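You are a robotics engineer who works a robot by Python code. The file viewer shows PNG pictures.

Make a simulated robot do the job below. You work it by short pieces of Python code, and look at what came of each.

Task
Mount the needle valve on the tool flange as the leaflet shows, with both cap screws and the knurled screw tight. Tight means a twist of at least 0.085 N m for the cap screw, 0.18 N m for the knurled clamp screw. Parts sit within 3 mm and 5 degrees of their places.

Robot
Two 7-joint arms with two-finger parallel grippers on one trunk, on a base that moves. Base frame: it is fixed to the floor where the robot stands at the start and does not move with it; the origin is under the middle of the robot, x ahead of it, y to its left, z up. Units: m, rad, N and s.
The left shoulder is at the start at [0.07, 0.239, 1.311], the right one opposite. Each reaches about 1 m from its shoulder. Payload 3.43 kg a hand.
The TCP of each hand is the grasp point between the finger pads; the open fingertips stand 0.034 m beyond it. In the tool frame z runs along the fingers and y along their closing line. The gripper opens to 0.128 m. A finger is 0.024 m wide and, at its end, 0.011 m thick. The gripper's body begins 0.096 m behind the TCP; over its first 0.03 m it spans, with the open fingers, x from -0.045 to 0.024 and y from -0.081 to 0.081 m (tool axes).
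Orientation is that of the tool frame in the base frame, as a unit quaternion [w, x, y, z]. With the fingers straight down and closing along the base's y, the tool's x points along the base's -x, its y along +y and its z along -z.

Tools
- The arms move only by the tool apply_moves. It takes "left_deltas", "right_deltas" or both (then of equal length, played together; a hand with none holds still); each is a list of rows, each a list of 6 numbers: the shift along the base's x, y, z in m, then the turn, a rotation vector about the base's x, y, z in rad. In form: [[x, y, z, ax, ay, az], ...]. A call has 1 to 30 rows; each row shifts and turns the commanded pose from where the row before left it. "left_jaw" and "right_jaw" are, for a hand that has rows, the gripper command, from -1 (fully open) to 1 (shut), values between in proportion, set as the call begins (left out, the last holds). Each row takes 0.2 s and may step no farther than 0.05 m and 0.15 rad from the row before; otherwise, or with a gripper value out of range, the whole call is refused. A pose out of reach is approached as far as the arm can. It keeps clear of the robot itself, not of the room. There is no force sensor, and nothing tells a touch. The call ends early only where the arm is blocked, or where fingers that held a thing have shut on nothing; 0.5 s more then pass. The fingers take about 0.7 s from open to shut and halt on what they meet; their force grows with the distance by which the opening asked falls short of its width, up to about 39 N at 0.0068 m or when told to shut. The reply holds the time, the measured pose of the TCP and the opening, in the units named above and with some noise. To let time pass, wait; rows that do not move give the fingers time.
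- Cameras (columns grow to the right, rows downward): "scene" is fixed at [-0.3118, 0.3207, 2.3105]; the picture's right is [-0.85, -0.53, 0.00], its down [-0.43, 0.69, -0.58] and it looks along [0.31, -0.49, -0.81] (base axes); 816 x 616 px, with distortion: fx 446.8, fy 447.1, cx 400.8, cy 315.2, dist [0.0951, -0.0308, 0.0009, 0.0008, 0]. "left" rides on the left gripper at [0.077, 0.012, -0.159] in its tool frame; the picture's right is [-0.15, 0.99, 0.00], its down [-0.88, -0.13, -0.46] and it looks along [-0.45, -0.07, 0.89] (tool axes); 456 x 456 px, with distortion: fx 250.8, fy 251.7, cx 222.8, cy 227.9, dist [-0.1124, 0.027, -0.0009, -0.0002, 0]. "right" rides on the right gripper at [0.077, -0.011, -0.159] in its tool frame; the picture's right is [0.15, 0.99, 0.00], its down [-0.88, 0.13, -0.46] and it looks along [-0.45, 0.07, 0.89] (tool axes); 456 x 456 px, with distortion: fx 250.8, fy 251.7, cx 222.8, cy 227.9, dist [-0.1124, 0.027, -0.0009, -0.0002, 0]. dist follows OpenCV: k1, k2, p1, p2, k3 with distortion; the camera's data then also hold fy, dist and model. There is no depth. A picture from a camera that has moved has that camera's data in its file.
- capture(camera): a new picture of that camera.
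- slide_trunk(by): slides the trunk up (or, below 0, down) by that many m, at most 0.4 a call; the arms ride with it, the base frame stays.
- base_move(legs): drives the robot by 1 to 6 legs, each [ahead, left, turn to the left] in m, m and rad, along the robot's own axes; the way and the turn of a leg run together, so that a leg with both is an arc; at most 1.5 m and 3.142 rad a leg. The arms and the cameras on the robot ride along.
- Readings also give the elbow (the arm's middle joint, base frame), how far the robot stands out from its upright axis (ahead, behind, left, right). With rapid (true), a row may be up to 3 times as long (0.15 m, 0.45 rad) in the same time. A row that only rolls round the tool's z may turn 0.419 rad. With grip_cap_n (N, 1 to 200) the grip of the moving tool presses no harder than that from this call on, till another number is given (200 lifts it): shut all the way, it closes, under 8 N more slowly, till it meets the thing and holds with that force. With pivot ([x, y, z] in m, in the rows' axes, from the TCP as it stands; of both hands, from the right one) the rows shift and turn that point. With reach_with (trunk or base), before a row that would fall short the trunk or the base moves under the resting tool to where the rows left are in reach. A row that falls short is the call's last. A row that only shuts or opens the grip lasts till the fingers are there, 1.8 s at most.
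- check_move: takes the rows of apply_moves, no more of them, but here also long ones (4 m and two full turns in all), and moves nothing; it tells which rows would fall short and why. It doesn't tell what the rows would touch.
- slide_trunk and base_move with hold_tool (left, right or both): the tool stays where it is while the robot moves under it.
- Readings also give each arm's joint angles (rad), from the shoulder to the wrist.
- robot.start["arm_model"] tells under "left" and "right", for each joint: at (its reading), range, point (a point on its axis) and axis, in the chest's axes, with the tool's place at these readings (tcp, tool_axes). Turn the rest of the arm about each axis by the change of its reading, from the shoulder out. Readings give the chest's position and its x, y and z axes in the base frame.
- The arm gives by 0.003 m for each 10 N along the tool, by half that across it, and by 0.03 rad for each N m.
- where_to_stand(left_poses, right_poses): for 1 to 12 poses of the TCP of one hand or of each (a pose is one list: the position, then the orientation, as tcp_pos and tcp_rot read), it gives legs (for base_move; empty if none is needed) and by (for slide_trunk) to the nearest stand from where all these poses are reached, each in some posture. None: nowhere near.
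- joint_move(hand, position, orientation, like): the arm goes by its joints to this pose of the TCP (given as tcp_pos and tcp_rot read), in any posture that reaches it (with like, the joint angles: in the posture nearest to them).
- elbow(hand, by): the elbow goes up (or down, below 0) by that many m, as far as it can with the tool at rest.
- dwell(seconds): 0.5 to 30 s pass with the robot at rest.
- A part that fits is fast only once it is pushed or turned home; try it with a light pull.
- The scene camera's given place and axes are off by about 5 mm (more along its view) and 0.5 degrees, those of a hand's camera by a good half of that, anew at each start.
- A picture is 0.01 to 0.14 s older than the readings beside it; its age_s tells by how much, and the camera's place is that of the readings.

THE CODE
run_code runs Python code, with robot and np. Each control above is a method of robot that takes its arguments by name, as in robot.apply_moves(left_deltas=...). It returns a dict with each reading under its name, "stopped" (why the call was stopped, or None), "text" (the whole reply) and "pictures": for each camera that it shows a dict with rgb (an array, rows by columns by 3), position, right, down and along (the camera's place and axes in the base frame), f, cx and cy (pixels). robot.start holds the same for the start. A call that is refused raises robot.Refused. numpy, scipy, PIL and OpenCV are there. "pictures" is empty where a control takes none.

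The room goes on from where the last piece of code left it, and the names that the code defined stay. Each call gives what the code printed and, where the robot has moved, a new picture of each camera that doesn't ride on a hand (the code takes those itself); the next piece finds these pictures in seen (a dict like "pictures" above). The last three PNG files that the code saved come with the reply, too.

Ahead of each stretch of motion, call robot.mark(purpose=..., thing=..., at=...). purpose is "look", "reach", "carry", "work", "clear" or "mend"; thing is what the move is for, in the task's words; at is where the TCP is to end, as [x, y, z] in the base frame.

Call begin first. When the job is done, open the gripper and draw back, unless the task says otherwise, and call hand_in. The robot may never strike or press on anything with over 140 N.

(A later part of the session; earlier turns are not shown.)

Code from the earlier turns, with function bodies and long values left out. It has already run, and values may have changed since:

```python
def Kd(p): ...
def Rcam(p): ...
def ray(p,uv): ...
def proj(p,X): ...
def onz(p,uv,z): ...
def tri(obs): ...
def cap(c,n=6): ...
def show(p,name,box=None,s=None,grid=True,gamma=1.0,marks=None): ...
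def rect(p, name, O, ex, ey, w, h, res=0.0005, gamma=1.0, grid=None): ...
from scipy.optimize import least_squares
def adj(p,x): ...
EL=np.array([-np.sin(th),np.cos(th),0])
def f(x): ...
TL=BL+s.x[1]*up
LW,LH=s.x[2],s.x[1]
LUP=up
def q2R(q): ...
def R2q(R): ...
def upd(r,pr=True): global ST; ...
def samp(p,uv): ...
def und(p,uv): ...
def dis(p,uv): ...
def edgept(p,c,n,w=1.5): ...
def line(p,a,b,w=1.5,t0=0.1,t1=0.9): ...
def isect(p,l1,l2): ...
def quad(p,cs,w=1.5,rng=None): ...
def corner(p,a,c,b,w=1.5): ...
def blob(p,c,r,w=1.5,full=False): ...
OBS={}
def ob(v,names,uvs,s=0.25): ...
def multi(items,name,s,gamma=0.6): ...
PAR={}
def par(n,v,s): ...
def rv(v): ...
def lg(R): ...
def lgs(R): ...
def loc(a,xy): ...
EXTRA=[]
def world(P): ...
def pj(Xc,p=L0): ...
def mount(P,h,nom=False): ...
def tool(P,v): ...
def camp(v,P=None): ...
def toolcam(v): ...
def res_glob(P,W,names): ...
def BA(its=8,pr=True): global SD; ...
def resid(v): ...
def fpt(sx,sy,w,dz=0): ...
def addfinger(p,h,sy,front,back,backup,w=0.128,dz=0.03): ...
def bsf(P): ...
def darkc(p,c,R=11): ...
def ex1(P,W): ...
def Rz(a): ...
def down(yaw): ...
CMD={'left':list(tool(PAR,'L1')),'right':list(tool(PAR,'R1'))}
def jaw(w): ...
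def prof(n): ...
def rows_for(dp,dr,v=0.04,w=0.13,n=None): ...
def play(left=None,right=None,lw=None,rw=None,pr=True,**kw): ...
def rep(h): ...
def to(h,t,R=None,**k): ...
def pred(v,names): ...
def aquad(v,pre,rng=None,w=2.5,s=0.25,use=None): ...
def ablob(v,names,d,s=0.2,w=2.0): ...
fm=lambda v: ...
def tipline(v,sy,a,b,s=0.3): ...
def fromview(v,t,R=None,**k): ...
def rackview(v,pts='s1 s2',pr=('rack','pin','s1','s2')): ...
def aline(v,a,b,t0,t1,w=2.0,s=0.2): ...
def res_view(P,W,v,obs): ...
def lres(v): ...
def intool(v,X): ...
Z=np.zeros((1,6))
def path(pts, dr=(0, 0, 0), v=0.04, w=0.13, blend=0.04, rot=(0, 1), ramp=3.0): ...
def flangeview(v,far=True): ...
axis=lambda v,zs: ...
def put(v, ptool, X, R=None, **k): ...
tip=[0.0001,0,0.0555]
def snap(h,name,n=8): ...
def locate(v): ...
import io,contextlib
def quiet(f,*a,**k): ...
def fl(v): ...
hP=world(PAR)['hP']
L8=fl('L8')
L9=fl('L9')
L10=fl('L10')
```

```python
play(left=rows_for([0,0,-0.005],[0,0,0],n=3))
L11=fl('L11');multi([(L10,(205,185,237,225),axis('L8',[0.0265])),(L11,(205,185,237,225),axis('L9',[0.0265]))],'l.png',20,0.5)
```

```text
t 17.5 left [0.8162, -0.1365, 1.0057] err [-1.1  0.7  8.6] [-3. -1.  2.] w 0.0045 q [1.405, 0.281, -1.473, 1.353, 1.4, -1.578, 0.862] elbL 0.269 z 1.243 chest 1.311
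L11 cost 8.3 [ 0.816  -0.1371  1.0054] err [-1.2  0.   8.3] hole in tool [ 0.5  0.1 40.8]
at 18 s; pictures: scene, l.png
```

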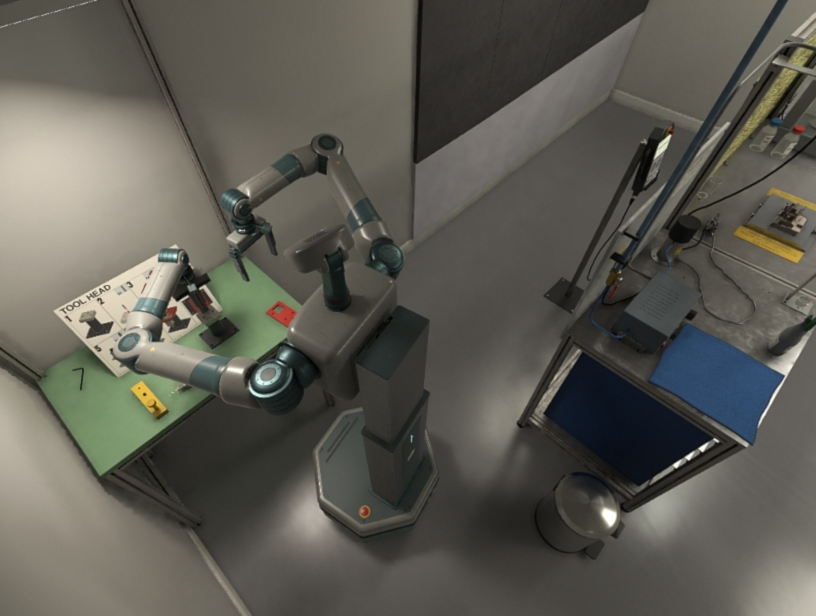

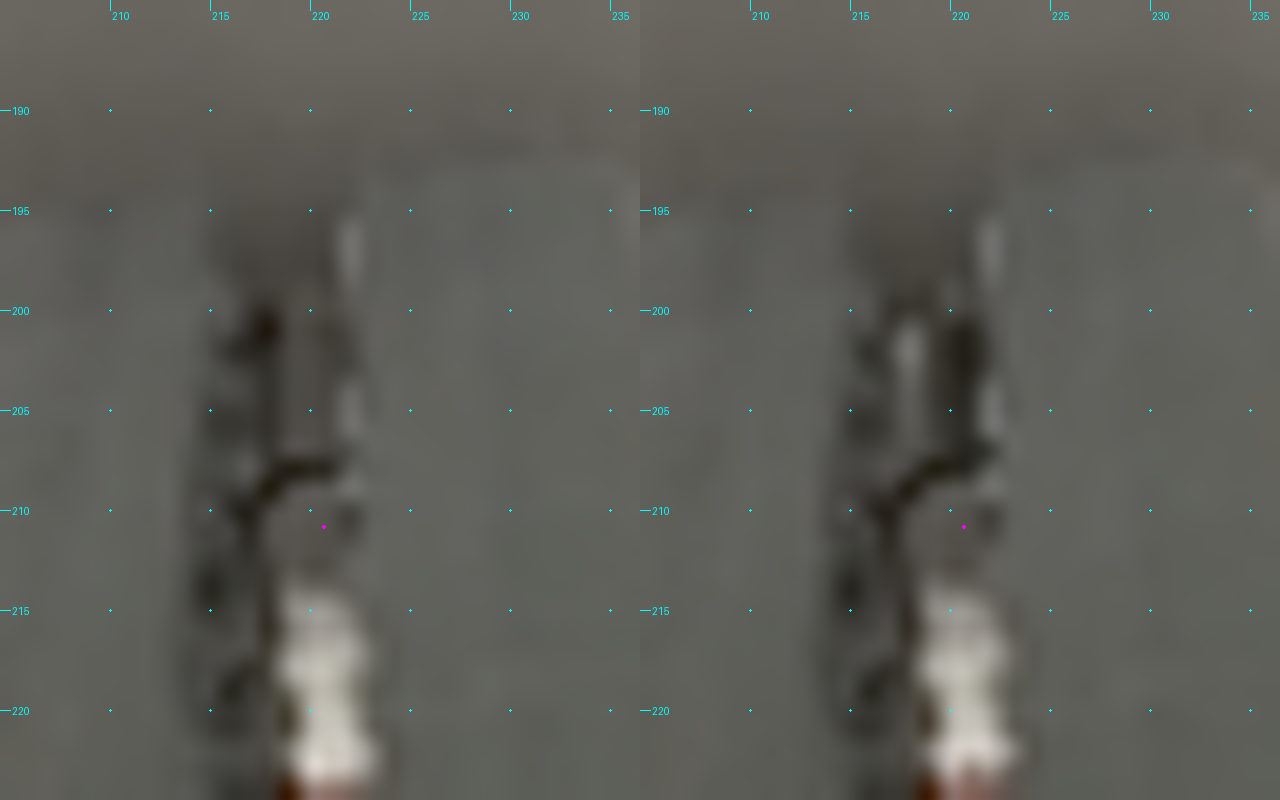

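```python
play(left=rows_for([0,0,0.0102],[0,0,0],n=3))
L12=fl('L12');multi([(L11,(205,185,237,225),axis('L8',[0.0265])),(L12,(205,185,237,225),axis('L9',[0.0265]))],'l.png',20,0.5)
rect(camp('L12'),'s.png',TL-0.14*LUP,-EL,-LUP,LW,0.19,0.0003);
```

```text
t 18.6 left [0.8151, -0.1368, 1.0087] err [-2.2  0.4  1.4] [-3. -1. -0.] w 0.0045 q [1.408, 0.284, -1.47, 1.367, 1.4, -1.583, 0.871] elbL 0.270 z 1.246 chest 1.310
L12 cost 17.0 [ 0.8159 -0.137   1.0082] err [-1.3  0.2  0.9] hole in tool [ 0.4  0.  43.6]
at 19 s; pictures: scene, l.png, s.png
```

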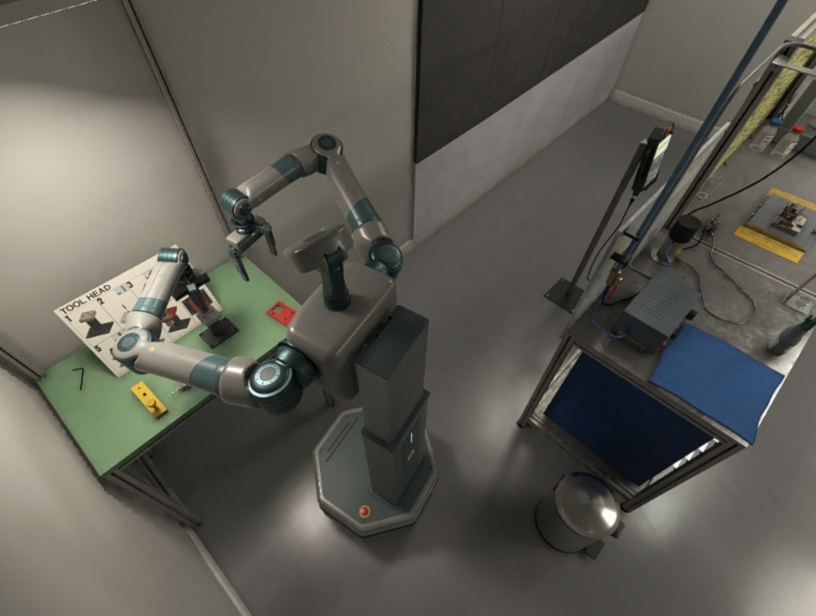

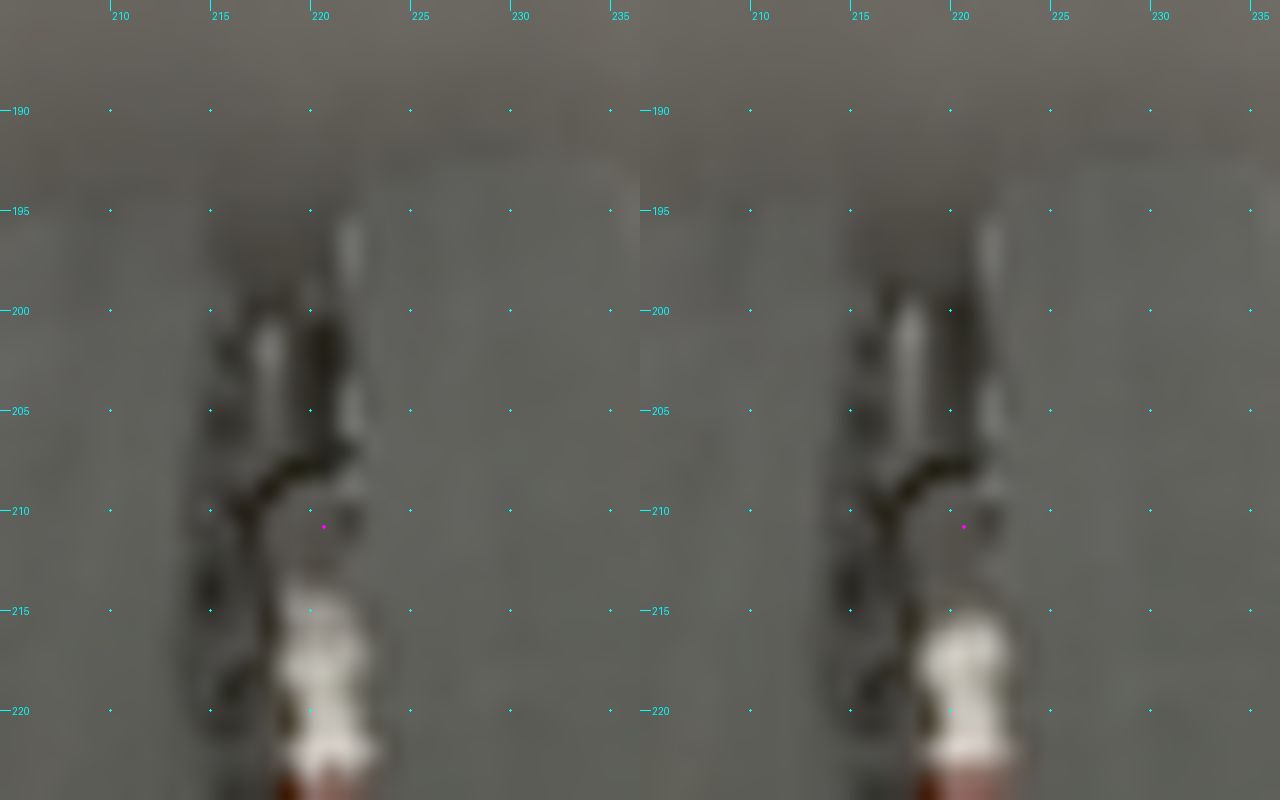

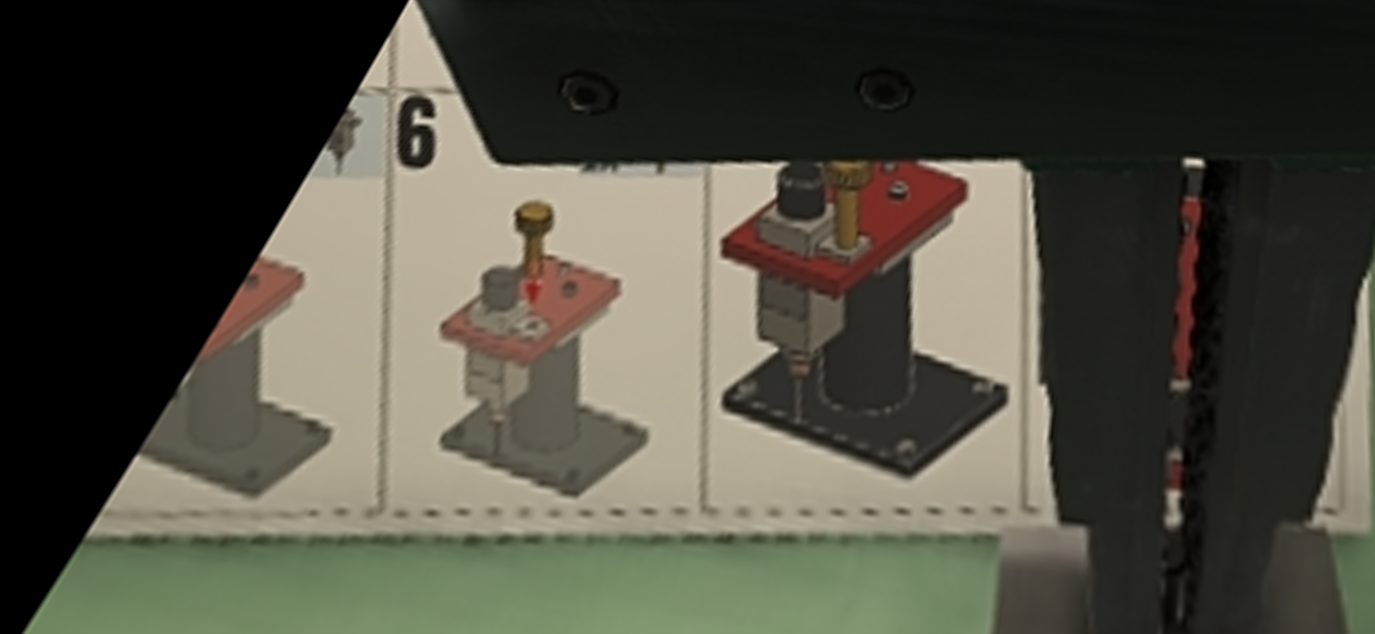

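```python
rect(camp('L6'),'l.png',TL-0.15*LUP-0.20*EL,-EL,-LUP,0.115,0.10,0.0001,gamma=0.8)
rect(camp('L1'),'s.png',TL-0.07*LUP-0.29*EL,-EL,-LUP,0.115,0.10,0.0001,gamma=0.8)
rect(camp('L1'),'r.png',TL-0.05*LUP-0.10*EL,-EL,-LUP,0.2,0.12,0.00015,gamma=0.8);
```

```text
at 19 s; pictures: l.png, s.png, r.png
```

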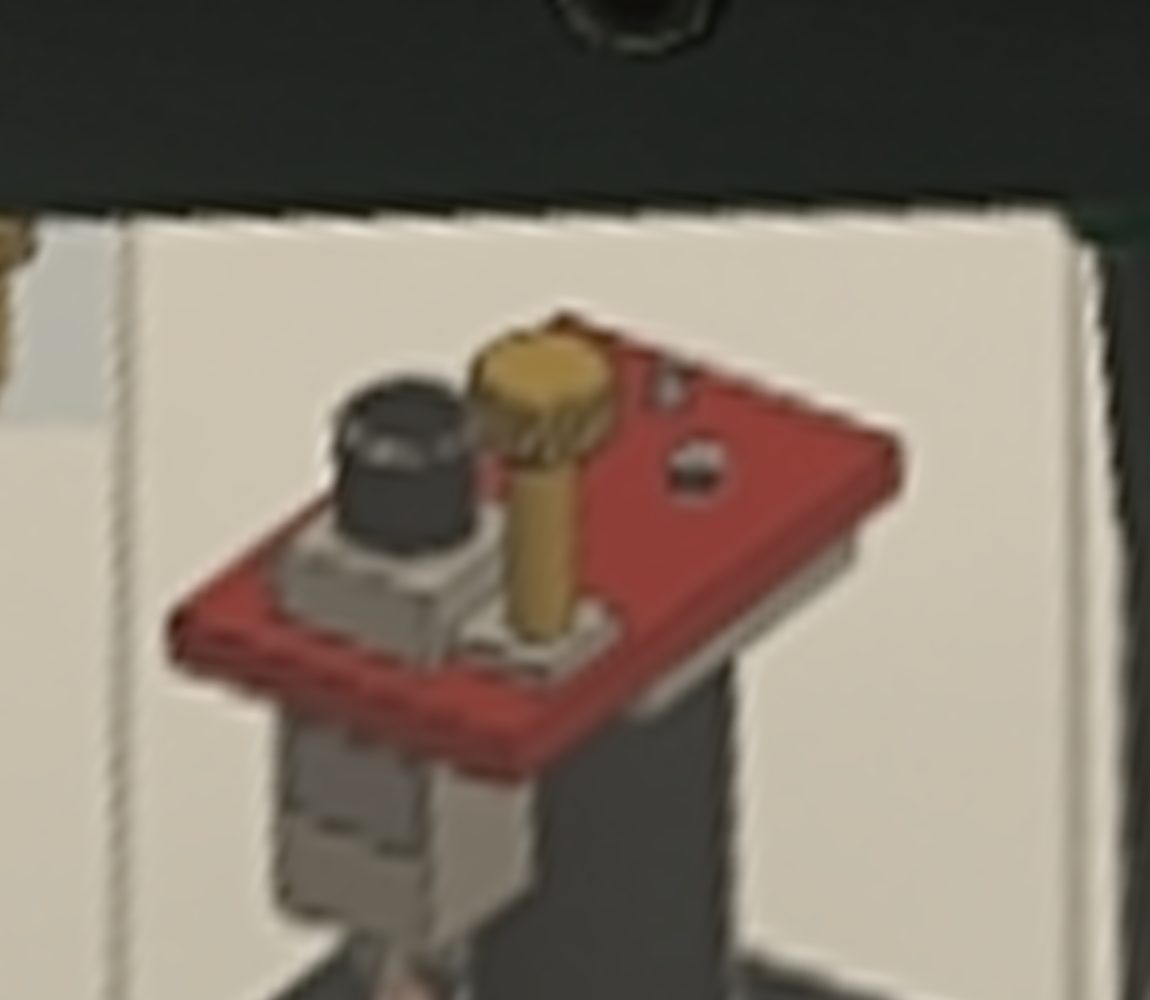

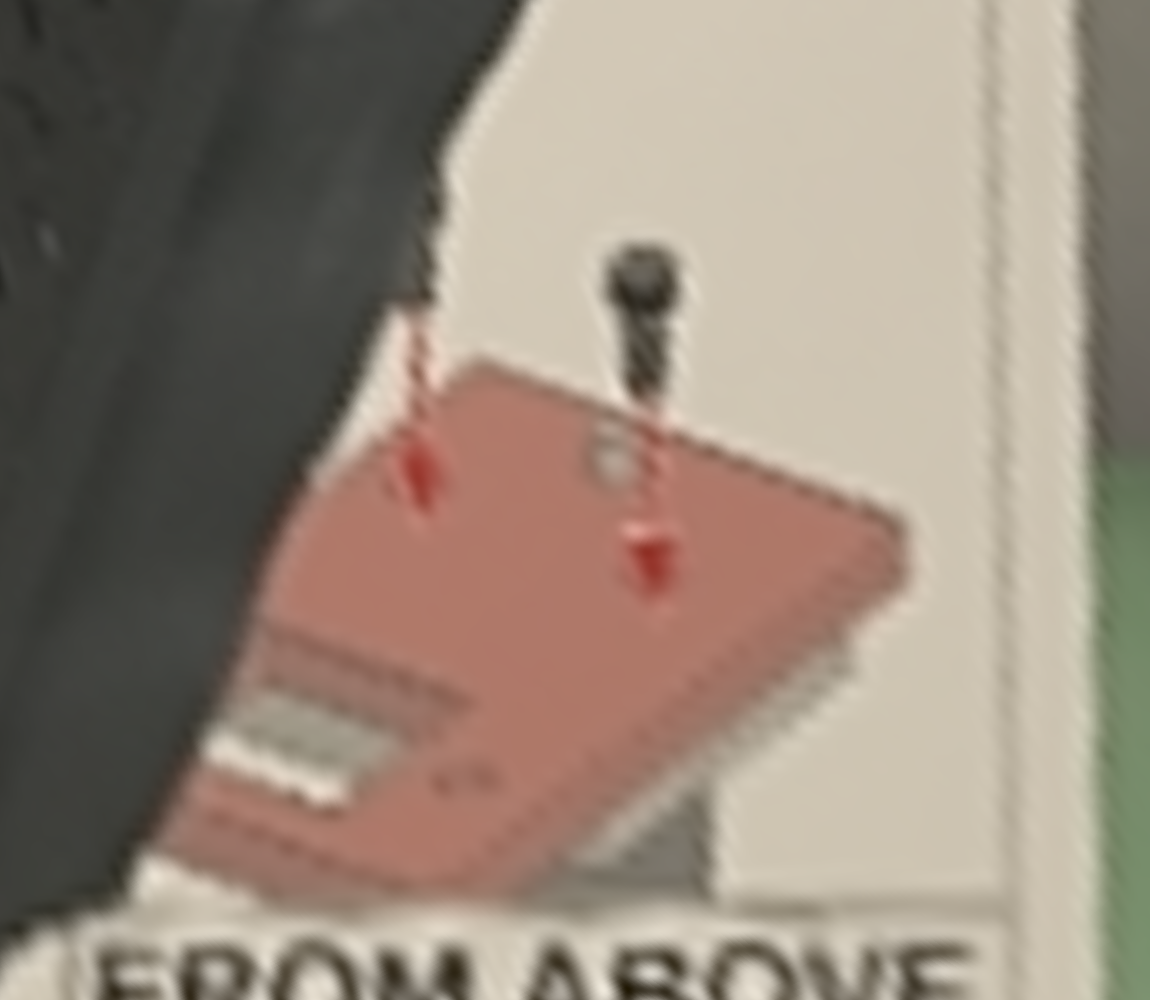

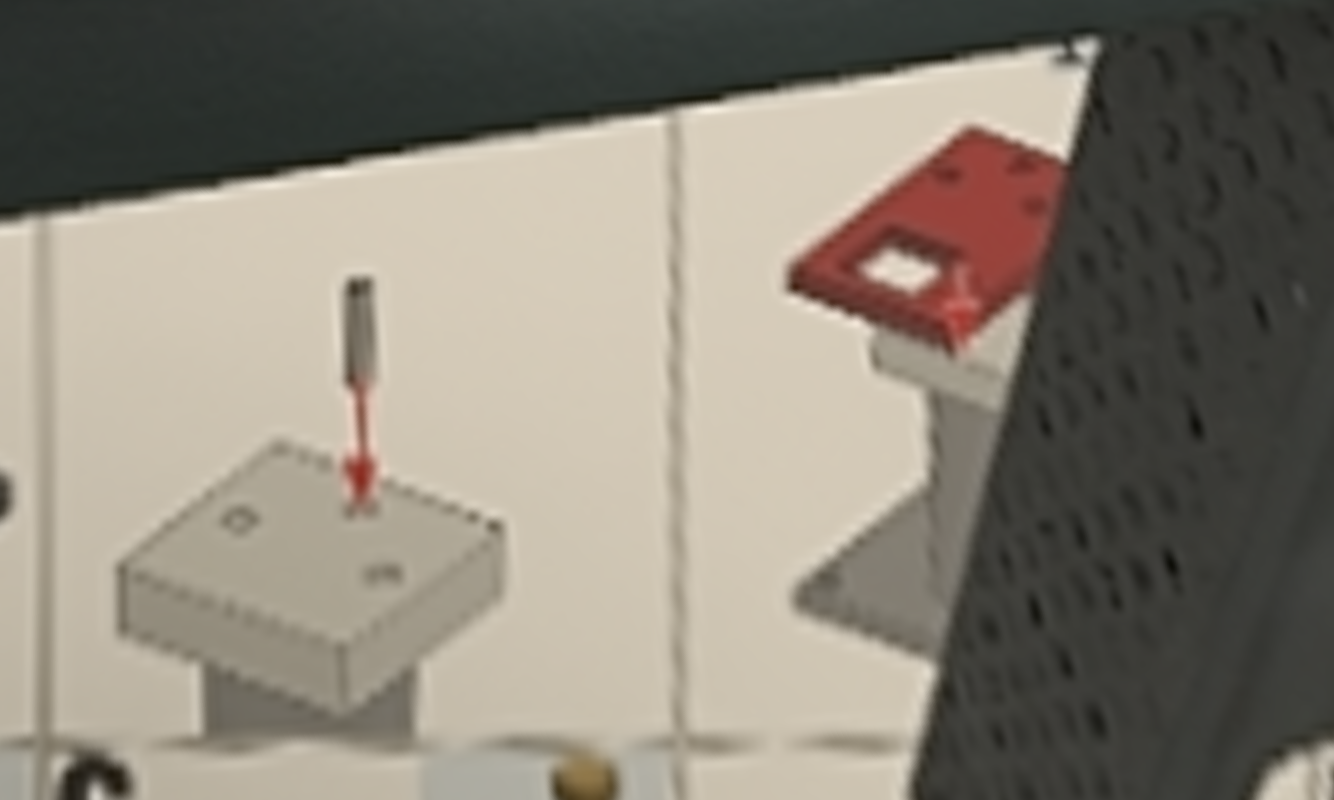

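```python
play(left=rows_for([0,0,0.015],[0,0,0],n=3))
L13=fl('L13');multi([(L8,(205,185,237,225),axis('L8',[0.0265])),(L13,(205,185,237,225),axis('L9',[0.0265]))],'l.png',20,0.5)
```

```text
t 19.5 left [0.8155, -0.1361, 1.0242] err [-1.8  1.1  1.9] [-1.  1. -0.] w 0.0045 q [1.426, 0.283, -1.457, 1.367, 1.415, -1.607, 0.873] elbL 0.273 z 1.255 chest 1.310
L13 cost 13.5 [ 0.8159 -0.137   1.0239] err [-1.3  0.2  1.6] hole in tool [ 0.3 -0.  59.2]
at 20 s; pictures: scene, l.png
```

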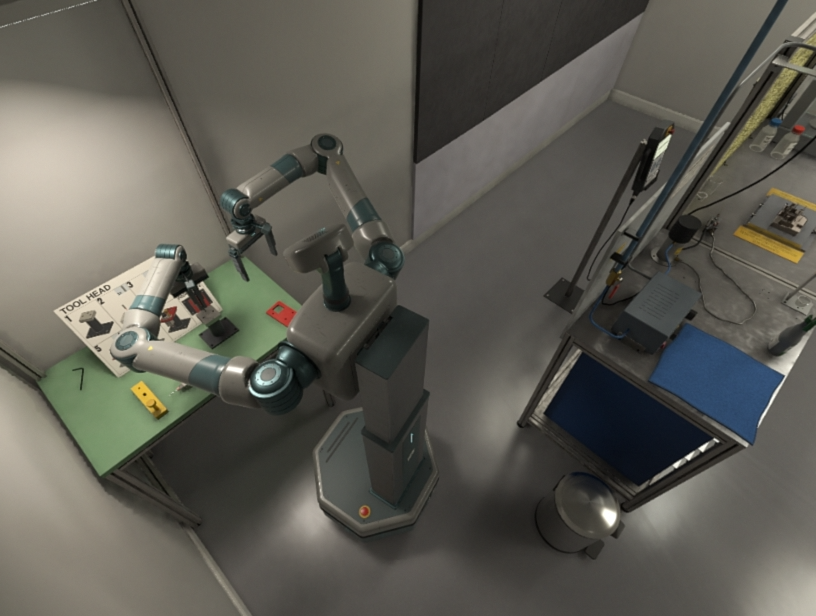

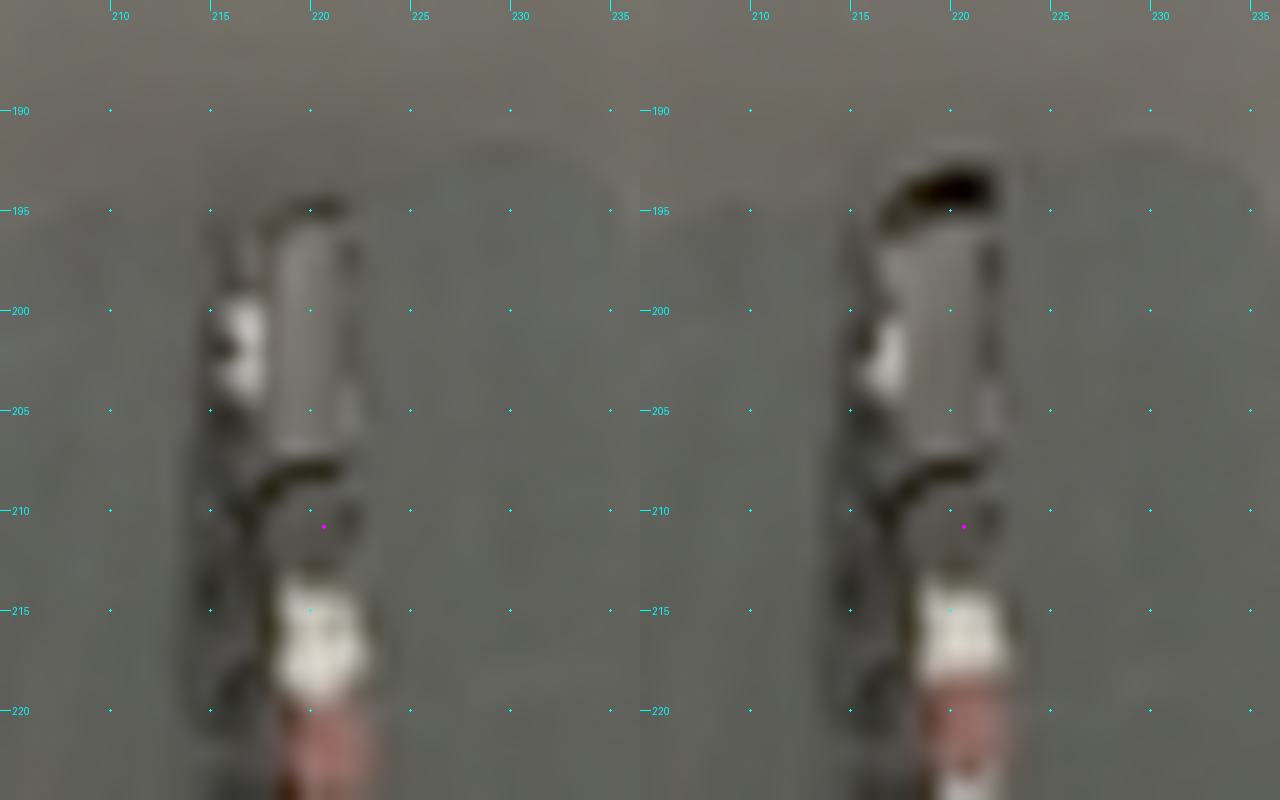

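```python
play(left=rows_for([0,0,-0.0165],[0,0,0],n=6),grip_cap_n=200)
L14=fl('L14')
if intool('L14',world(PAR)['hP'])[2]<0.046:
    play(left=np.vstack([rows_for([0,0,-0.012],[0,0,0],n=4),Z]))
    L15=fl('L15');multi([(L14,(205,185,237,225),axis('L8',[0.0265])),(L15,(205,185,237,225),axis('L9',[0.0265]))],'l.png',20,0.5)
```

```text
t 21.0 left [0.8145, -0.1375, 1.0074] err [-2.8 -0.3  1.6] [-3. -1. -0.] w 0.0045 q [1.403, 0.284, -1.464, 1.365, 1.395, -1.587, 0.869] elbL 0.272 z 1.244 chest 1.310
L14 cost 17.7 [ 0.8159 -0.1371  1.0079] err [-1.3  0.   2.1] hole in tool [ 0.4  0.1 43.3]
t 22.3 left [0.816, -0.1369, 1.0044] err [-1.3  0.3 10.6] [-3. -3.  2.] w 0.0045 q [1.396, 0.281, -1.464, 1.354, 1.388, -1.581, 0.862] elbL 0.268 z 1.240 chest 1.310
L15 cost 5.3 [ 0.8159 -0.137   1.0042] err [-1.4  0.2 10.4] hole in tool [ 0.4 -0.  39.6]
at 22 s; pictures: scene, l.png
```

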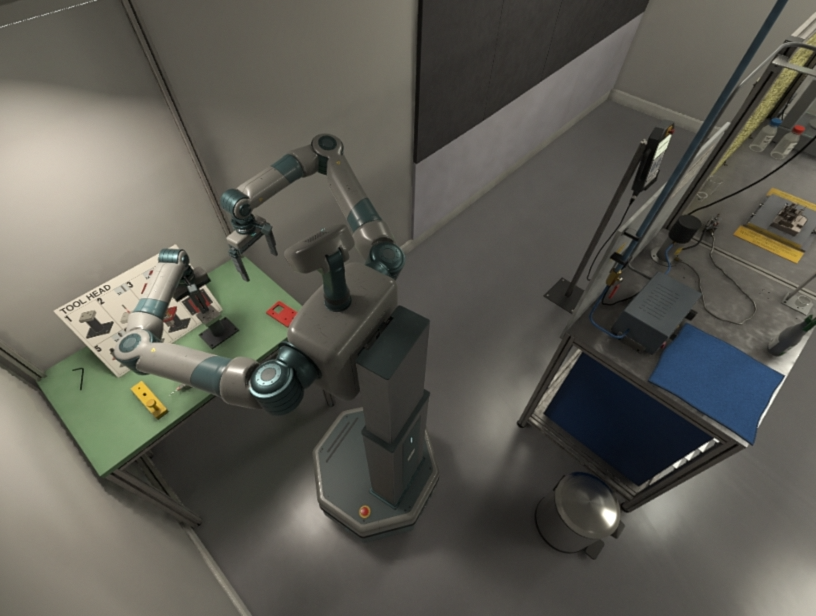

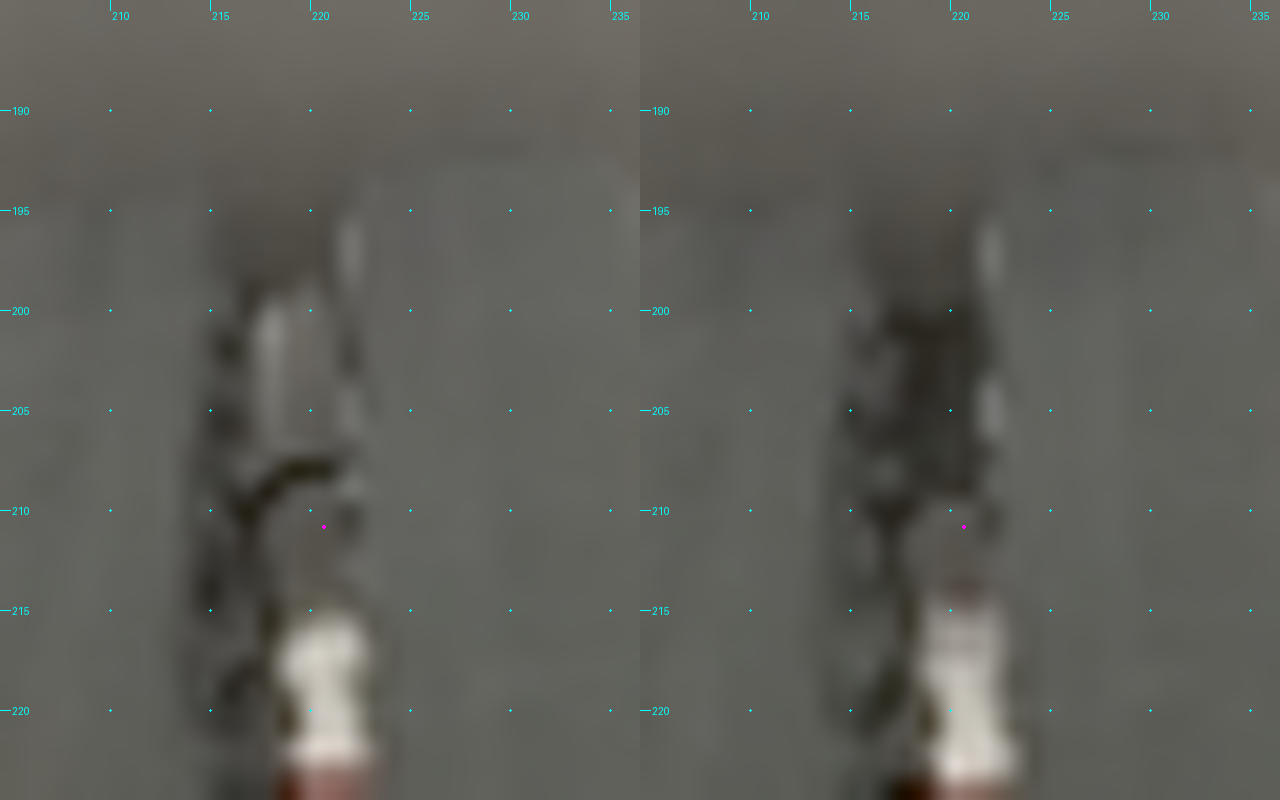

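```python
play(left=rows_for([0,0,0.0097],[0,0,0],n=4))
L16=fl('L16');multi([(L15,(205,185,237,225),axis('L8',[0.0265])),(L16,(205,185,237,225),axis('L9',[0.0265]))],'l.png',20,0.5)
```

```text
t 23.6 left [0.8175, -0.1375, 1.0058] err [ 0.2 -0.3  2.3] [-1. -1. -0.] w 0.0045 q [1.398, 0.283, -1.461, 1.361, 1.391, -1.588, 0.867] elbL 0.271 z 1.242 chest 1.310
L16 cost 18.0 [ 0.816  -0.1371  1.0054] err [-1.2  0.1  1.9] hole in tool [ 0.5  0.  40.7]
at 24 s; pictures: scene, l.png
```

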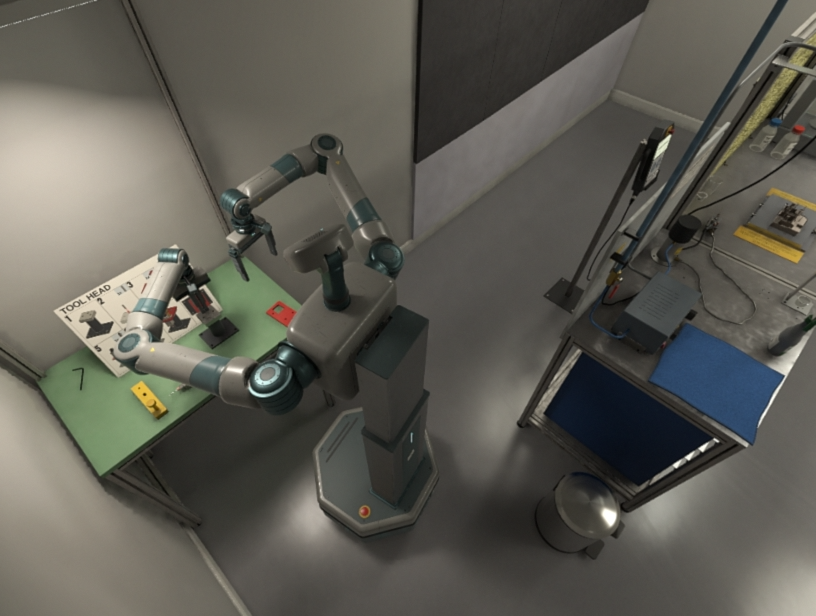

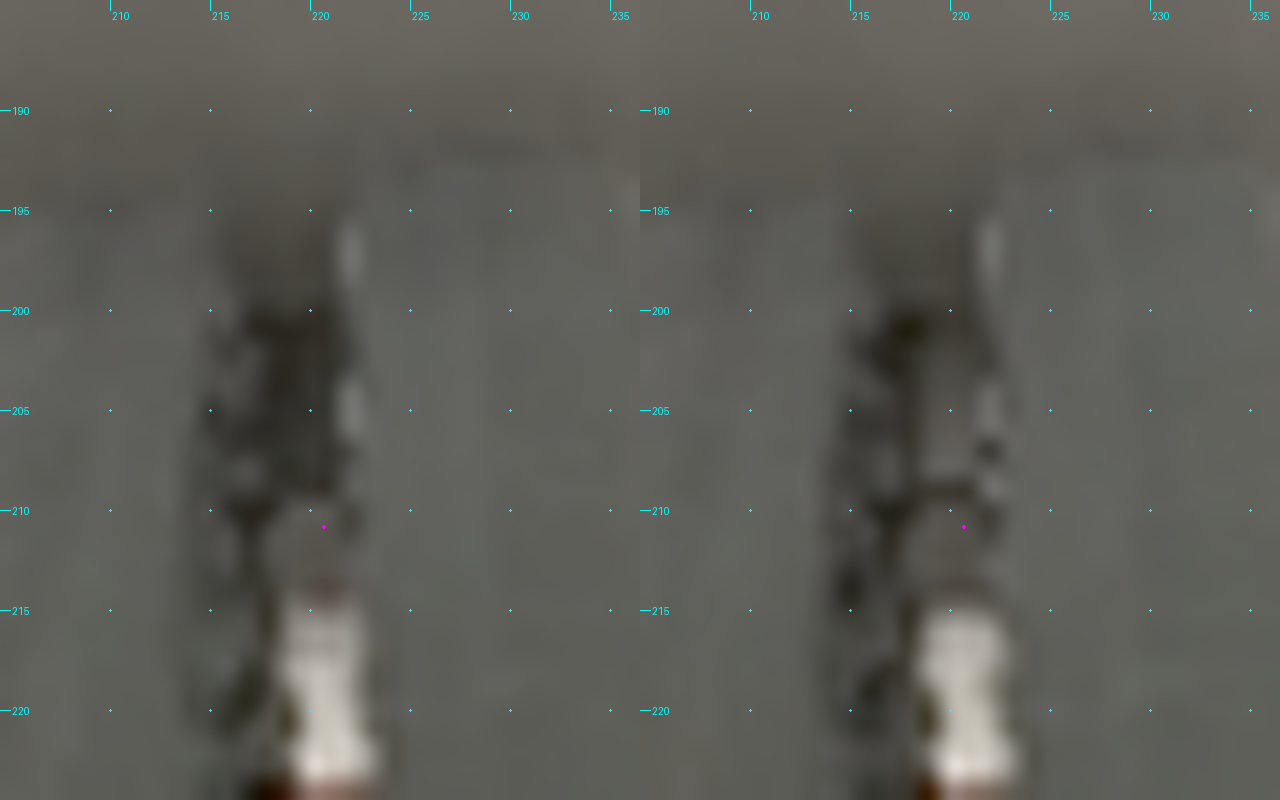

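```python
play(left=rows_for([0,0,-0.0035],[0,0,0],n=2),pr=False)
robot.mark(purpose='clear',thing='dowel pin',at=[hP[0],hP[1],1.04])
play(left=Z,lw=0.024,pr=False)
play(left=rows_for([0,0,0.035],[0,0,0],n=3))
L17=fl('L17');show(L17,'l.png',(170,115,275,225),9,gamma=0.7,marks=proj(camp('L17'),[hP,hP+[0,0,0.014]]))
R3=snap('right','R3');quiet(ablob,'R3','pP pR pL pK',0.007,0.2);quiet(ablob,'R3','bNR bFR',0.009,0.4);quiet(ablob,'R3','hR',0.0065,0.4);locate('R3')
show(R3,'s.png',(280,250,320,290),22,gamma=0.8,marks=proj(camp('R3'),[hP,hP+[0,0,0.014]]))
G=loc(PAR['plate'],(0.028,0.005));print(G,PAR['plate'])
robot.mark(purpose='reach',thing='adapter plate',at=[G[0],G[1],0.876])
t0=tool(PAR,'L17')[0];s1=PAR['s1']
lrows=path([t0,[0.815,0.04,1.05],[s1[0],s1[1],1.0],[s1[0],s1[1],0.95]])
rrows=fromview('R3',[G[0],G[1],0.925],down(PAR['plate'][3]))
play(left=lrows,right=rrows,rw=0.1)
R4=snap('right','R4');L18=snap('left','L18')
show(R4,'r.png',(100,70,340,290),5,gamma=0.8,marks=pred('R4','pNR pNL pFL pFR pP pL pR pK'))
```

```text
t 26.2 left [0.8153, -0.1373, 1.0359] err [-2.  -0.1  0.9] [ 1. -3. -0.] w 0.0244 q [1.443, 0.284, -1.454, 1.375, 1.429, -1.62, 0.878] elbL 0.271 z 1.262 chest 1.311
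L17 cost 18.0 [ 0.8151 -0.1376  1.0359] err [-2.1 -0.4  0.9] hole in tool [-0.2  0.6 71.3]
[ 0.6466 -0.3315  0.8489] [ 0.6183 -0.3345  0.8489 -0.0705  0.0317  0.0882  0.0421  0.02    0.0197  0.0599  0.029 ]
t 29.9 left [0.8095, 0.1897, 0.9496] err [-0.1  0.4  0.5] [-1. -1. -0.] w 0.0244 q [1.306, 0.826, -1.463, 1.415, 1.405, -1.45, 0.389] elbL 0.446 z 1.230 chest 1.311
t 29.9 right [0.6457, -0.3305, 0.9248] err [-0.6  0.8 -0.5] [2. 2. 0.] w 0.0998 q [1.499, 0.614, -1.906, 2.018, -1.799, 1.257, -1.621] elbL -0.508 z 1.273 chest 1.311
at 30 s; pictures: scene, l.png, s.png, r.png
```

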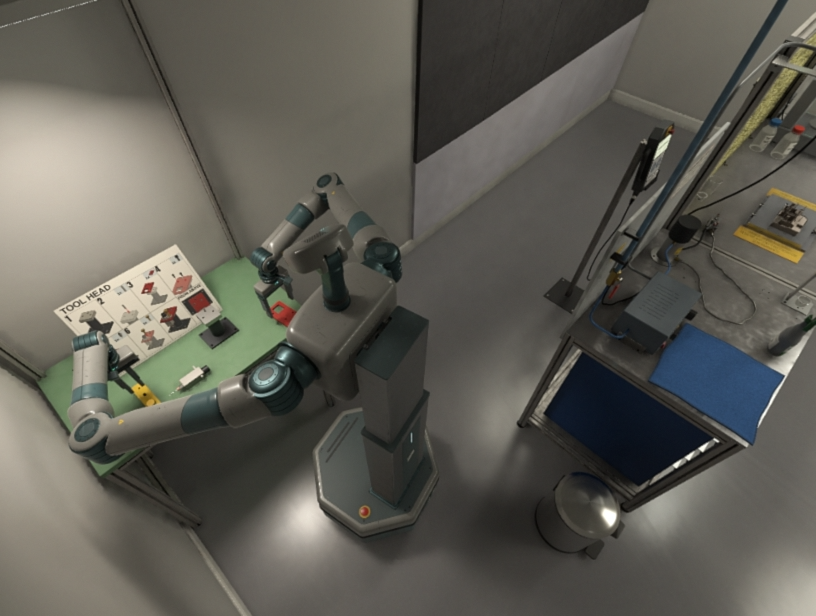

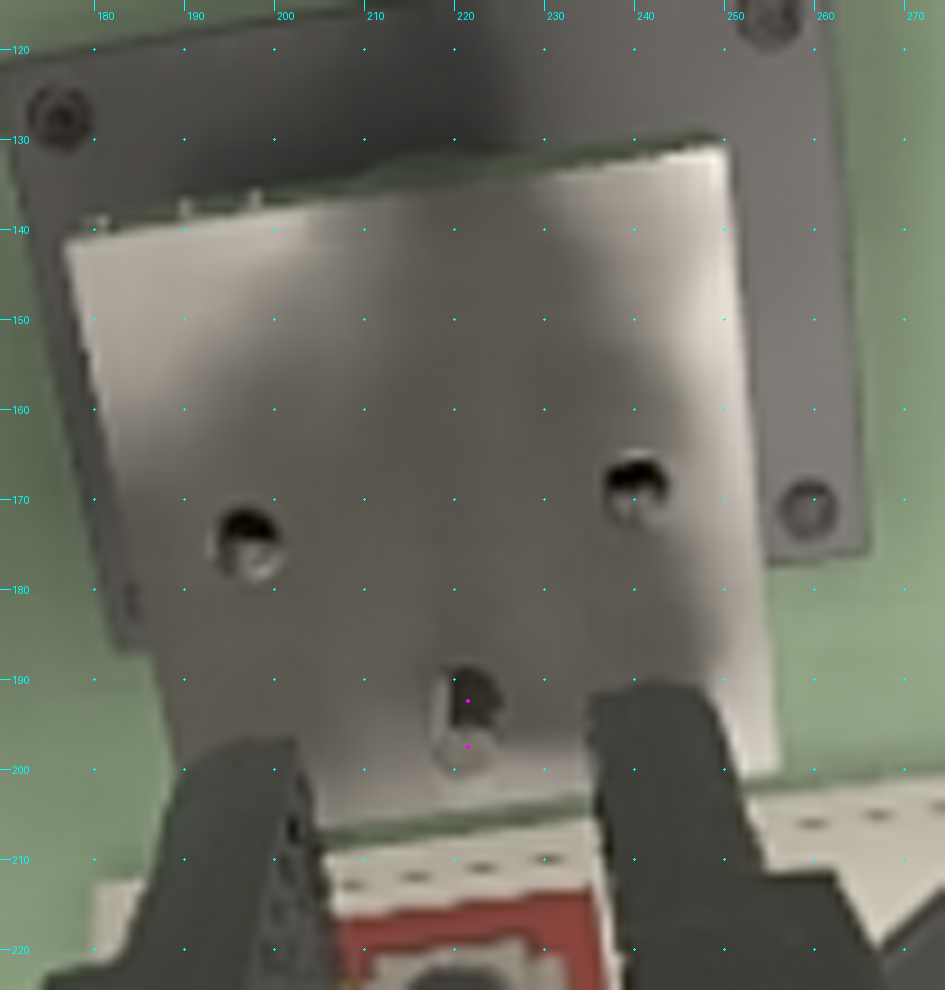

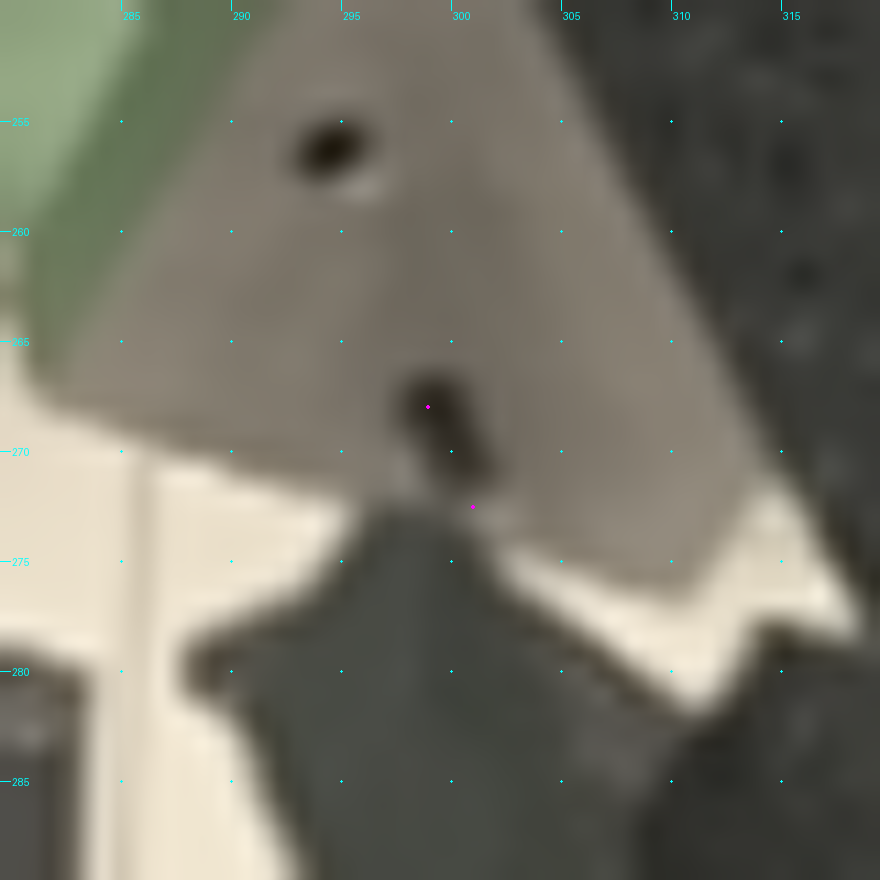

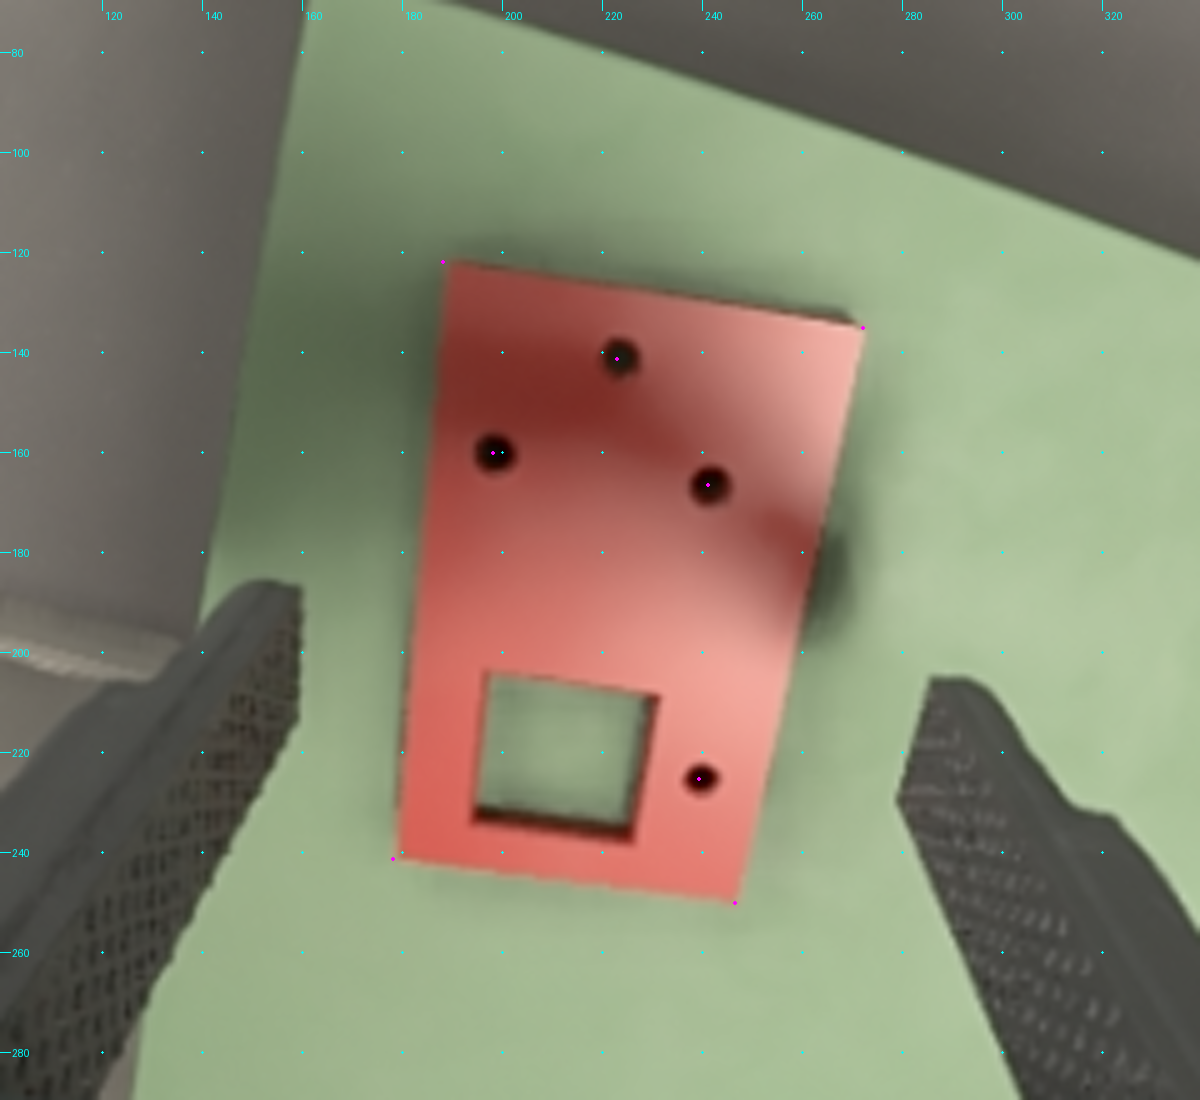

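```python
par('win',[0.06,0,0.017,0.017],1)
def ex2(P,W):
    a=P['plate'];w=P['win']
    for n,(i,j) in dict(NR=(-1,-1),NL=(-1,1),FL=(1,1),FR=(1,-1)).items():W['w'+n]=loc(a,(w[0]+i*w[2],w[1]+j*w[3]))
EXTRA.append(ex2)
ablob('R4','pP pR pL pK',0.007,0.15);aquad('R4','p',w=1.5,s=0.2)
ob('R4','wNR wNL wFL wFR',quad(R4,[(196.7,203.5),(232,208.7),(226.5,238.3),(193.7,234)],1.0),0.3)
tipline('R4',-1,(160,187),(159.3,213.3));tipline('R4',1,(285.7,205),(278.5,229.5))
ablob('L18','s1 s2',0.0102);aline('L18','rNR','rFR',0.3,0.65);aline('L18','rNL','rFL',0.05,0.6);aquad('L18','v',[(0.45,0.9),(.1,.9),(.1,.45),(.1,.9)],use='vNR _ _ vFR')
BA(20,['fing','mleft','mright','plate','pw','win','rack','flange','bolts','valve','s1']);resid('R4');resid('L18')
print(tool(PAR,'R4')[0],CMD['right'][0])
```

```text
R4 pP [223.85 140.92] off [ 0.95 -0.46] dia 6.3 7.0 36
R4 pR [198.39 160.23] off [0.3 0.1] dia 6.7 7.6 36
R4 pL [241.64 166.75] off [0.52 0.26] dia 7.0 7.9 36
R4 pK [239.83 225.18] off [ 0.55 -0.11] dia 5.5 7.0 36
L18 s1 [219.25 185.54] off [-0.12 -0.06] dia 9.9 10.6 36
L18 s2 [212.41 147.34] off [-0.01  0.34] dia 9.6 10.8 36
cost 333.3 n 923 dof 692 it 5
fing [ 0.0338  0.0117 -0.      0.0006] +- [0.49 0.09 0.2  0.16]
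mleft [-0.0006 -0.0001  0.0035 -0.0069  0.0025 -0.0017] +- [0.39 0.25 0.73 0.87 1.27 0.87]
mright [ 0.0018 -0.      0.0045 -0.0021 -0.0004 -0.0018] +- [0.42 0.3  0.74 1.08 1.25 1.16]
plate [ 0.6184 -0.3342  0.8492 -0.0699  0.0317  0.088   0.0421  0.02    0.0201  0.0596  0.029 ] +- [0.44 0.28 1.28 1.67 0.2  0.38 0.23 0.11 0.16 0.26 0.2 ]
pw [0.0319] +- [0.2]
win [0.0595 0.0006 0.0174 0.017 ] +- [0.33 0.2  0.21 0.17]
rack [ 0.7858  0.1929  0.8612 -0.1782  0.0797  0.0201] +- [0.39 0.22 0.87 1.02 0.17 0.06]
flange [ 0.7961 -0.1329  0.9646 -0.2095  0.0319  0.0322  0.0322  0.02    0.02    0.0001] +- [0.33 0.17 0.77 0.94 0.08 0.14 0.06 0.07 0.19 0.2 ]
bolts [-0.0001 -0.      0.8502  0.036   0.051 ] +- [0.22 0.12 0.83 0.15 0.1 ]
valve [ 0.7207  0.0596  0.8722 -0.2066  0.0166  0.0372] +- [0.36 0.24 0.8  1.79 0.05 0.15]
s1 [0.8074 0.1889 0.8638] +- [0.4  0.23 1.03]
R4 d [ 0.1 -0.3  0.1  0.5  0.2  0.3] {'pP': (-0.33, 0.11), 'pR': (0.16, 0.01), 'pL': (0.09, -0.15), 'pK': (-0.01, 0.03), 'pNR': (0.04, -0.2), 'pNL': (0.03, 0.15), 'pFL': (-0.05, -0.11), 'pFR': (-0.1, 0.08), 'wNR': (-0.01, 0.1), 'wNL': (-0.07, -0.12), 'wFL': (0.12, -0.36), 'wFR': (-0.04, 0.39)}
L18 d [-0.3  0.1  0.5 -0.3 -0.1  0.8] {'s1': (0.15, 0.12), 's2': (0.12, -0.08), 'vNR': (-0.1, -0.29), 'vFR': (-0.02, 0.23)}
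[ 0.6458 -0.3308  0.9249] [ 0.6463 -0.3313  0.9253]
at 30 s; pictures: none, as the robot has not moved
```

```python
G=loc(PAR['plate'],(0.026,0.0051))
play(right=fromview('R4',[G[0],G[1],0.8763],down(PAR['plate'][3]),n=5),rw=0.09)
R5=snap('right','R5');quiet(ablob,'R5','pP pR pL pK',0.007,0.15);locate('R5')
for a,b,t0,t1 in[('pNR','pNL',.05,.95),('pNR','pFR',.03,.3),('pNL','pFL',.03,.3),('pFR','pFL',.05,.95)]:aline('R5',a,b,t0,t1)
BA(10,['plate']);print(tool(PAR,'R5')[0],intool('R5',G));resid('R5');lres('R5')
show(R5,'l.png',(100,90,340,290),4,gamma=0.8,marks=pred('R5','pNR pNL pFL pFR pP pL pR pK'))
g=intool('R5',loc(PAR['plate'],(0.026,0.0051)))
if abs(g[1])<0.002 and 0.0255<g[2]<0.0285:
    play(right=Z,rw=0.0);R6=snap('right','R6');show(R6,'r.png',(100,90,340,290),4,gamma=0.8,marks=pred('R6','pNR pNL pFL pFR pP pL pR pK'))
```

```text
t 31.4 right [0.6435, -0.3306, 0.8779] err [-1.7  0.8  1.2] [-4.  1.  5.] w 0.0901 q [1.419, 0.59, -1.936, 1.967, -1.885, 1.216, -1.613] elbL -0.501 z 1.243 chest 1.311
cost 349.4 n 951 dof 714 it 2
plate [ 0.6184 -0.3343  0.8491 -0.0693  0.0316  0.088   0.0421  0.02    0.0202  0.0597  0.029 ] +- [0.41 0.25 1.1  1.45 0.15 0.33 0.18 0.1  0.12 0.23 0.17]
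[ 0.6436 -0.3302  0.8778] [-0.0011 -0.0005  0.0286]
R5 d [ 0.1  0.4 -0.1  0.4 -0.1 -1.1] {'pP': (-0.08, 0.06), 'pR': (0.02, 0.03), 'pL': (0.64, 0.03), 'pK': (-0.1, -0.08)}
R5 lines [ 1.4 -0.4  0.3 -0.4 -0.3  0.1  0.6 -0.4]
at 31 s; pictures: scene, l.png
```

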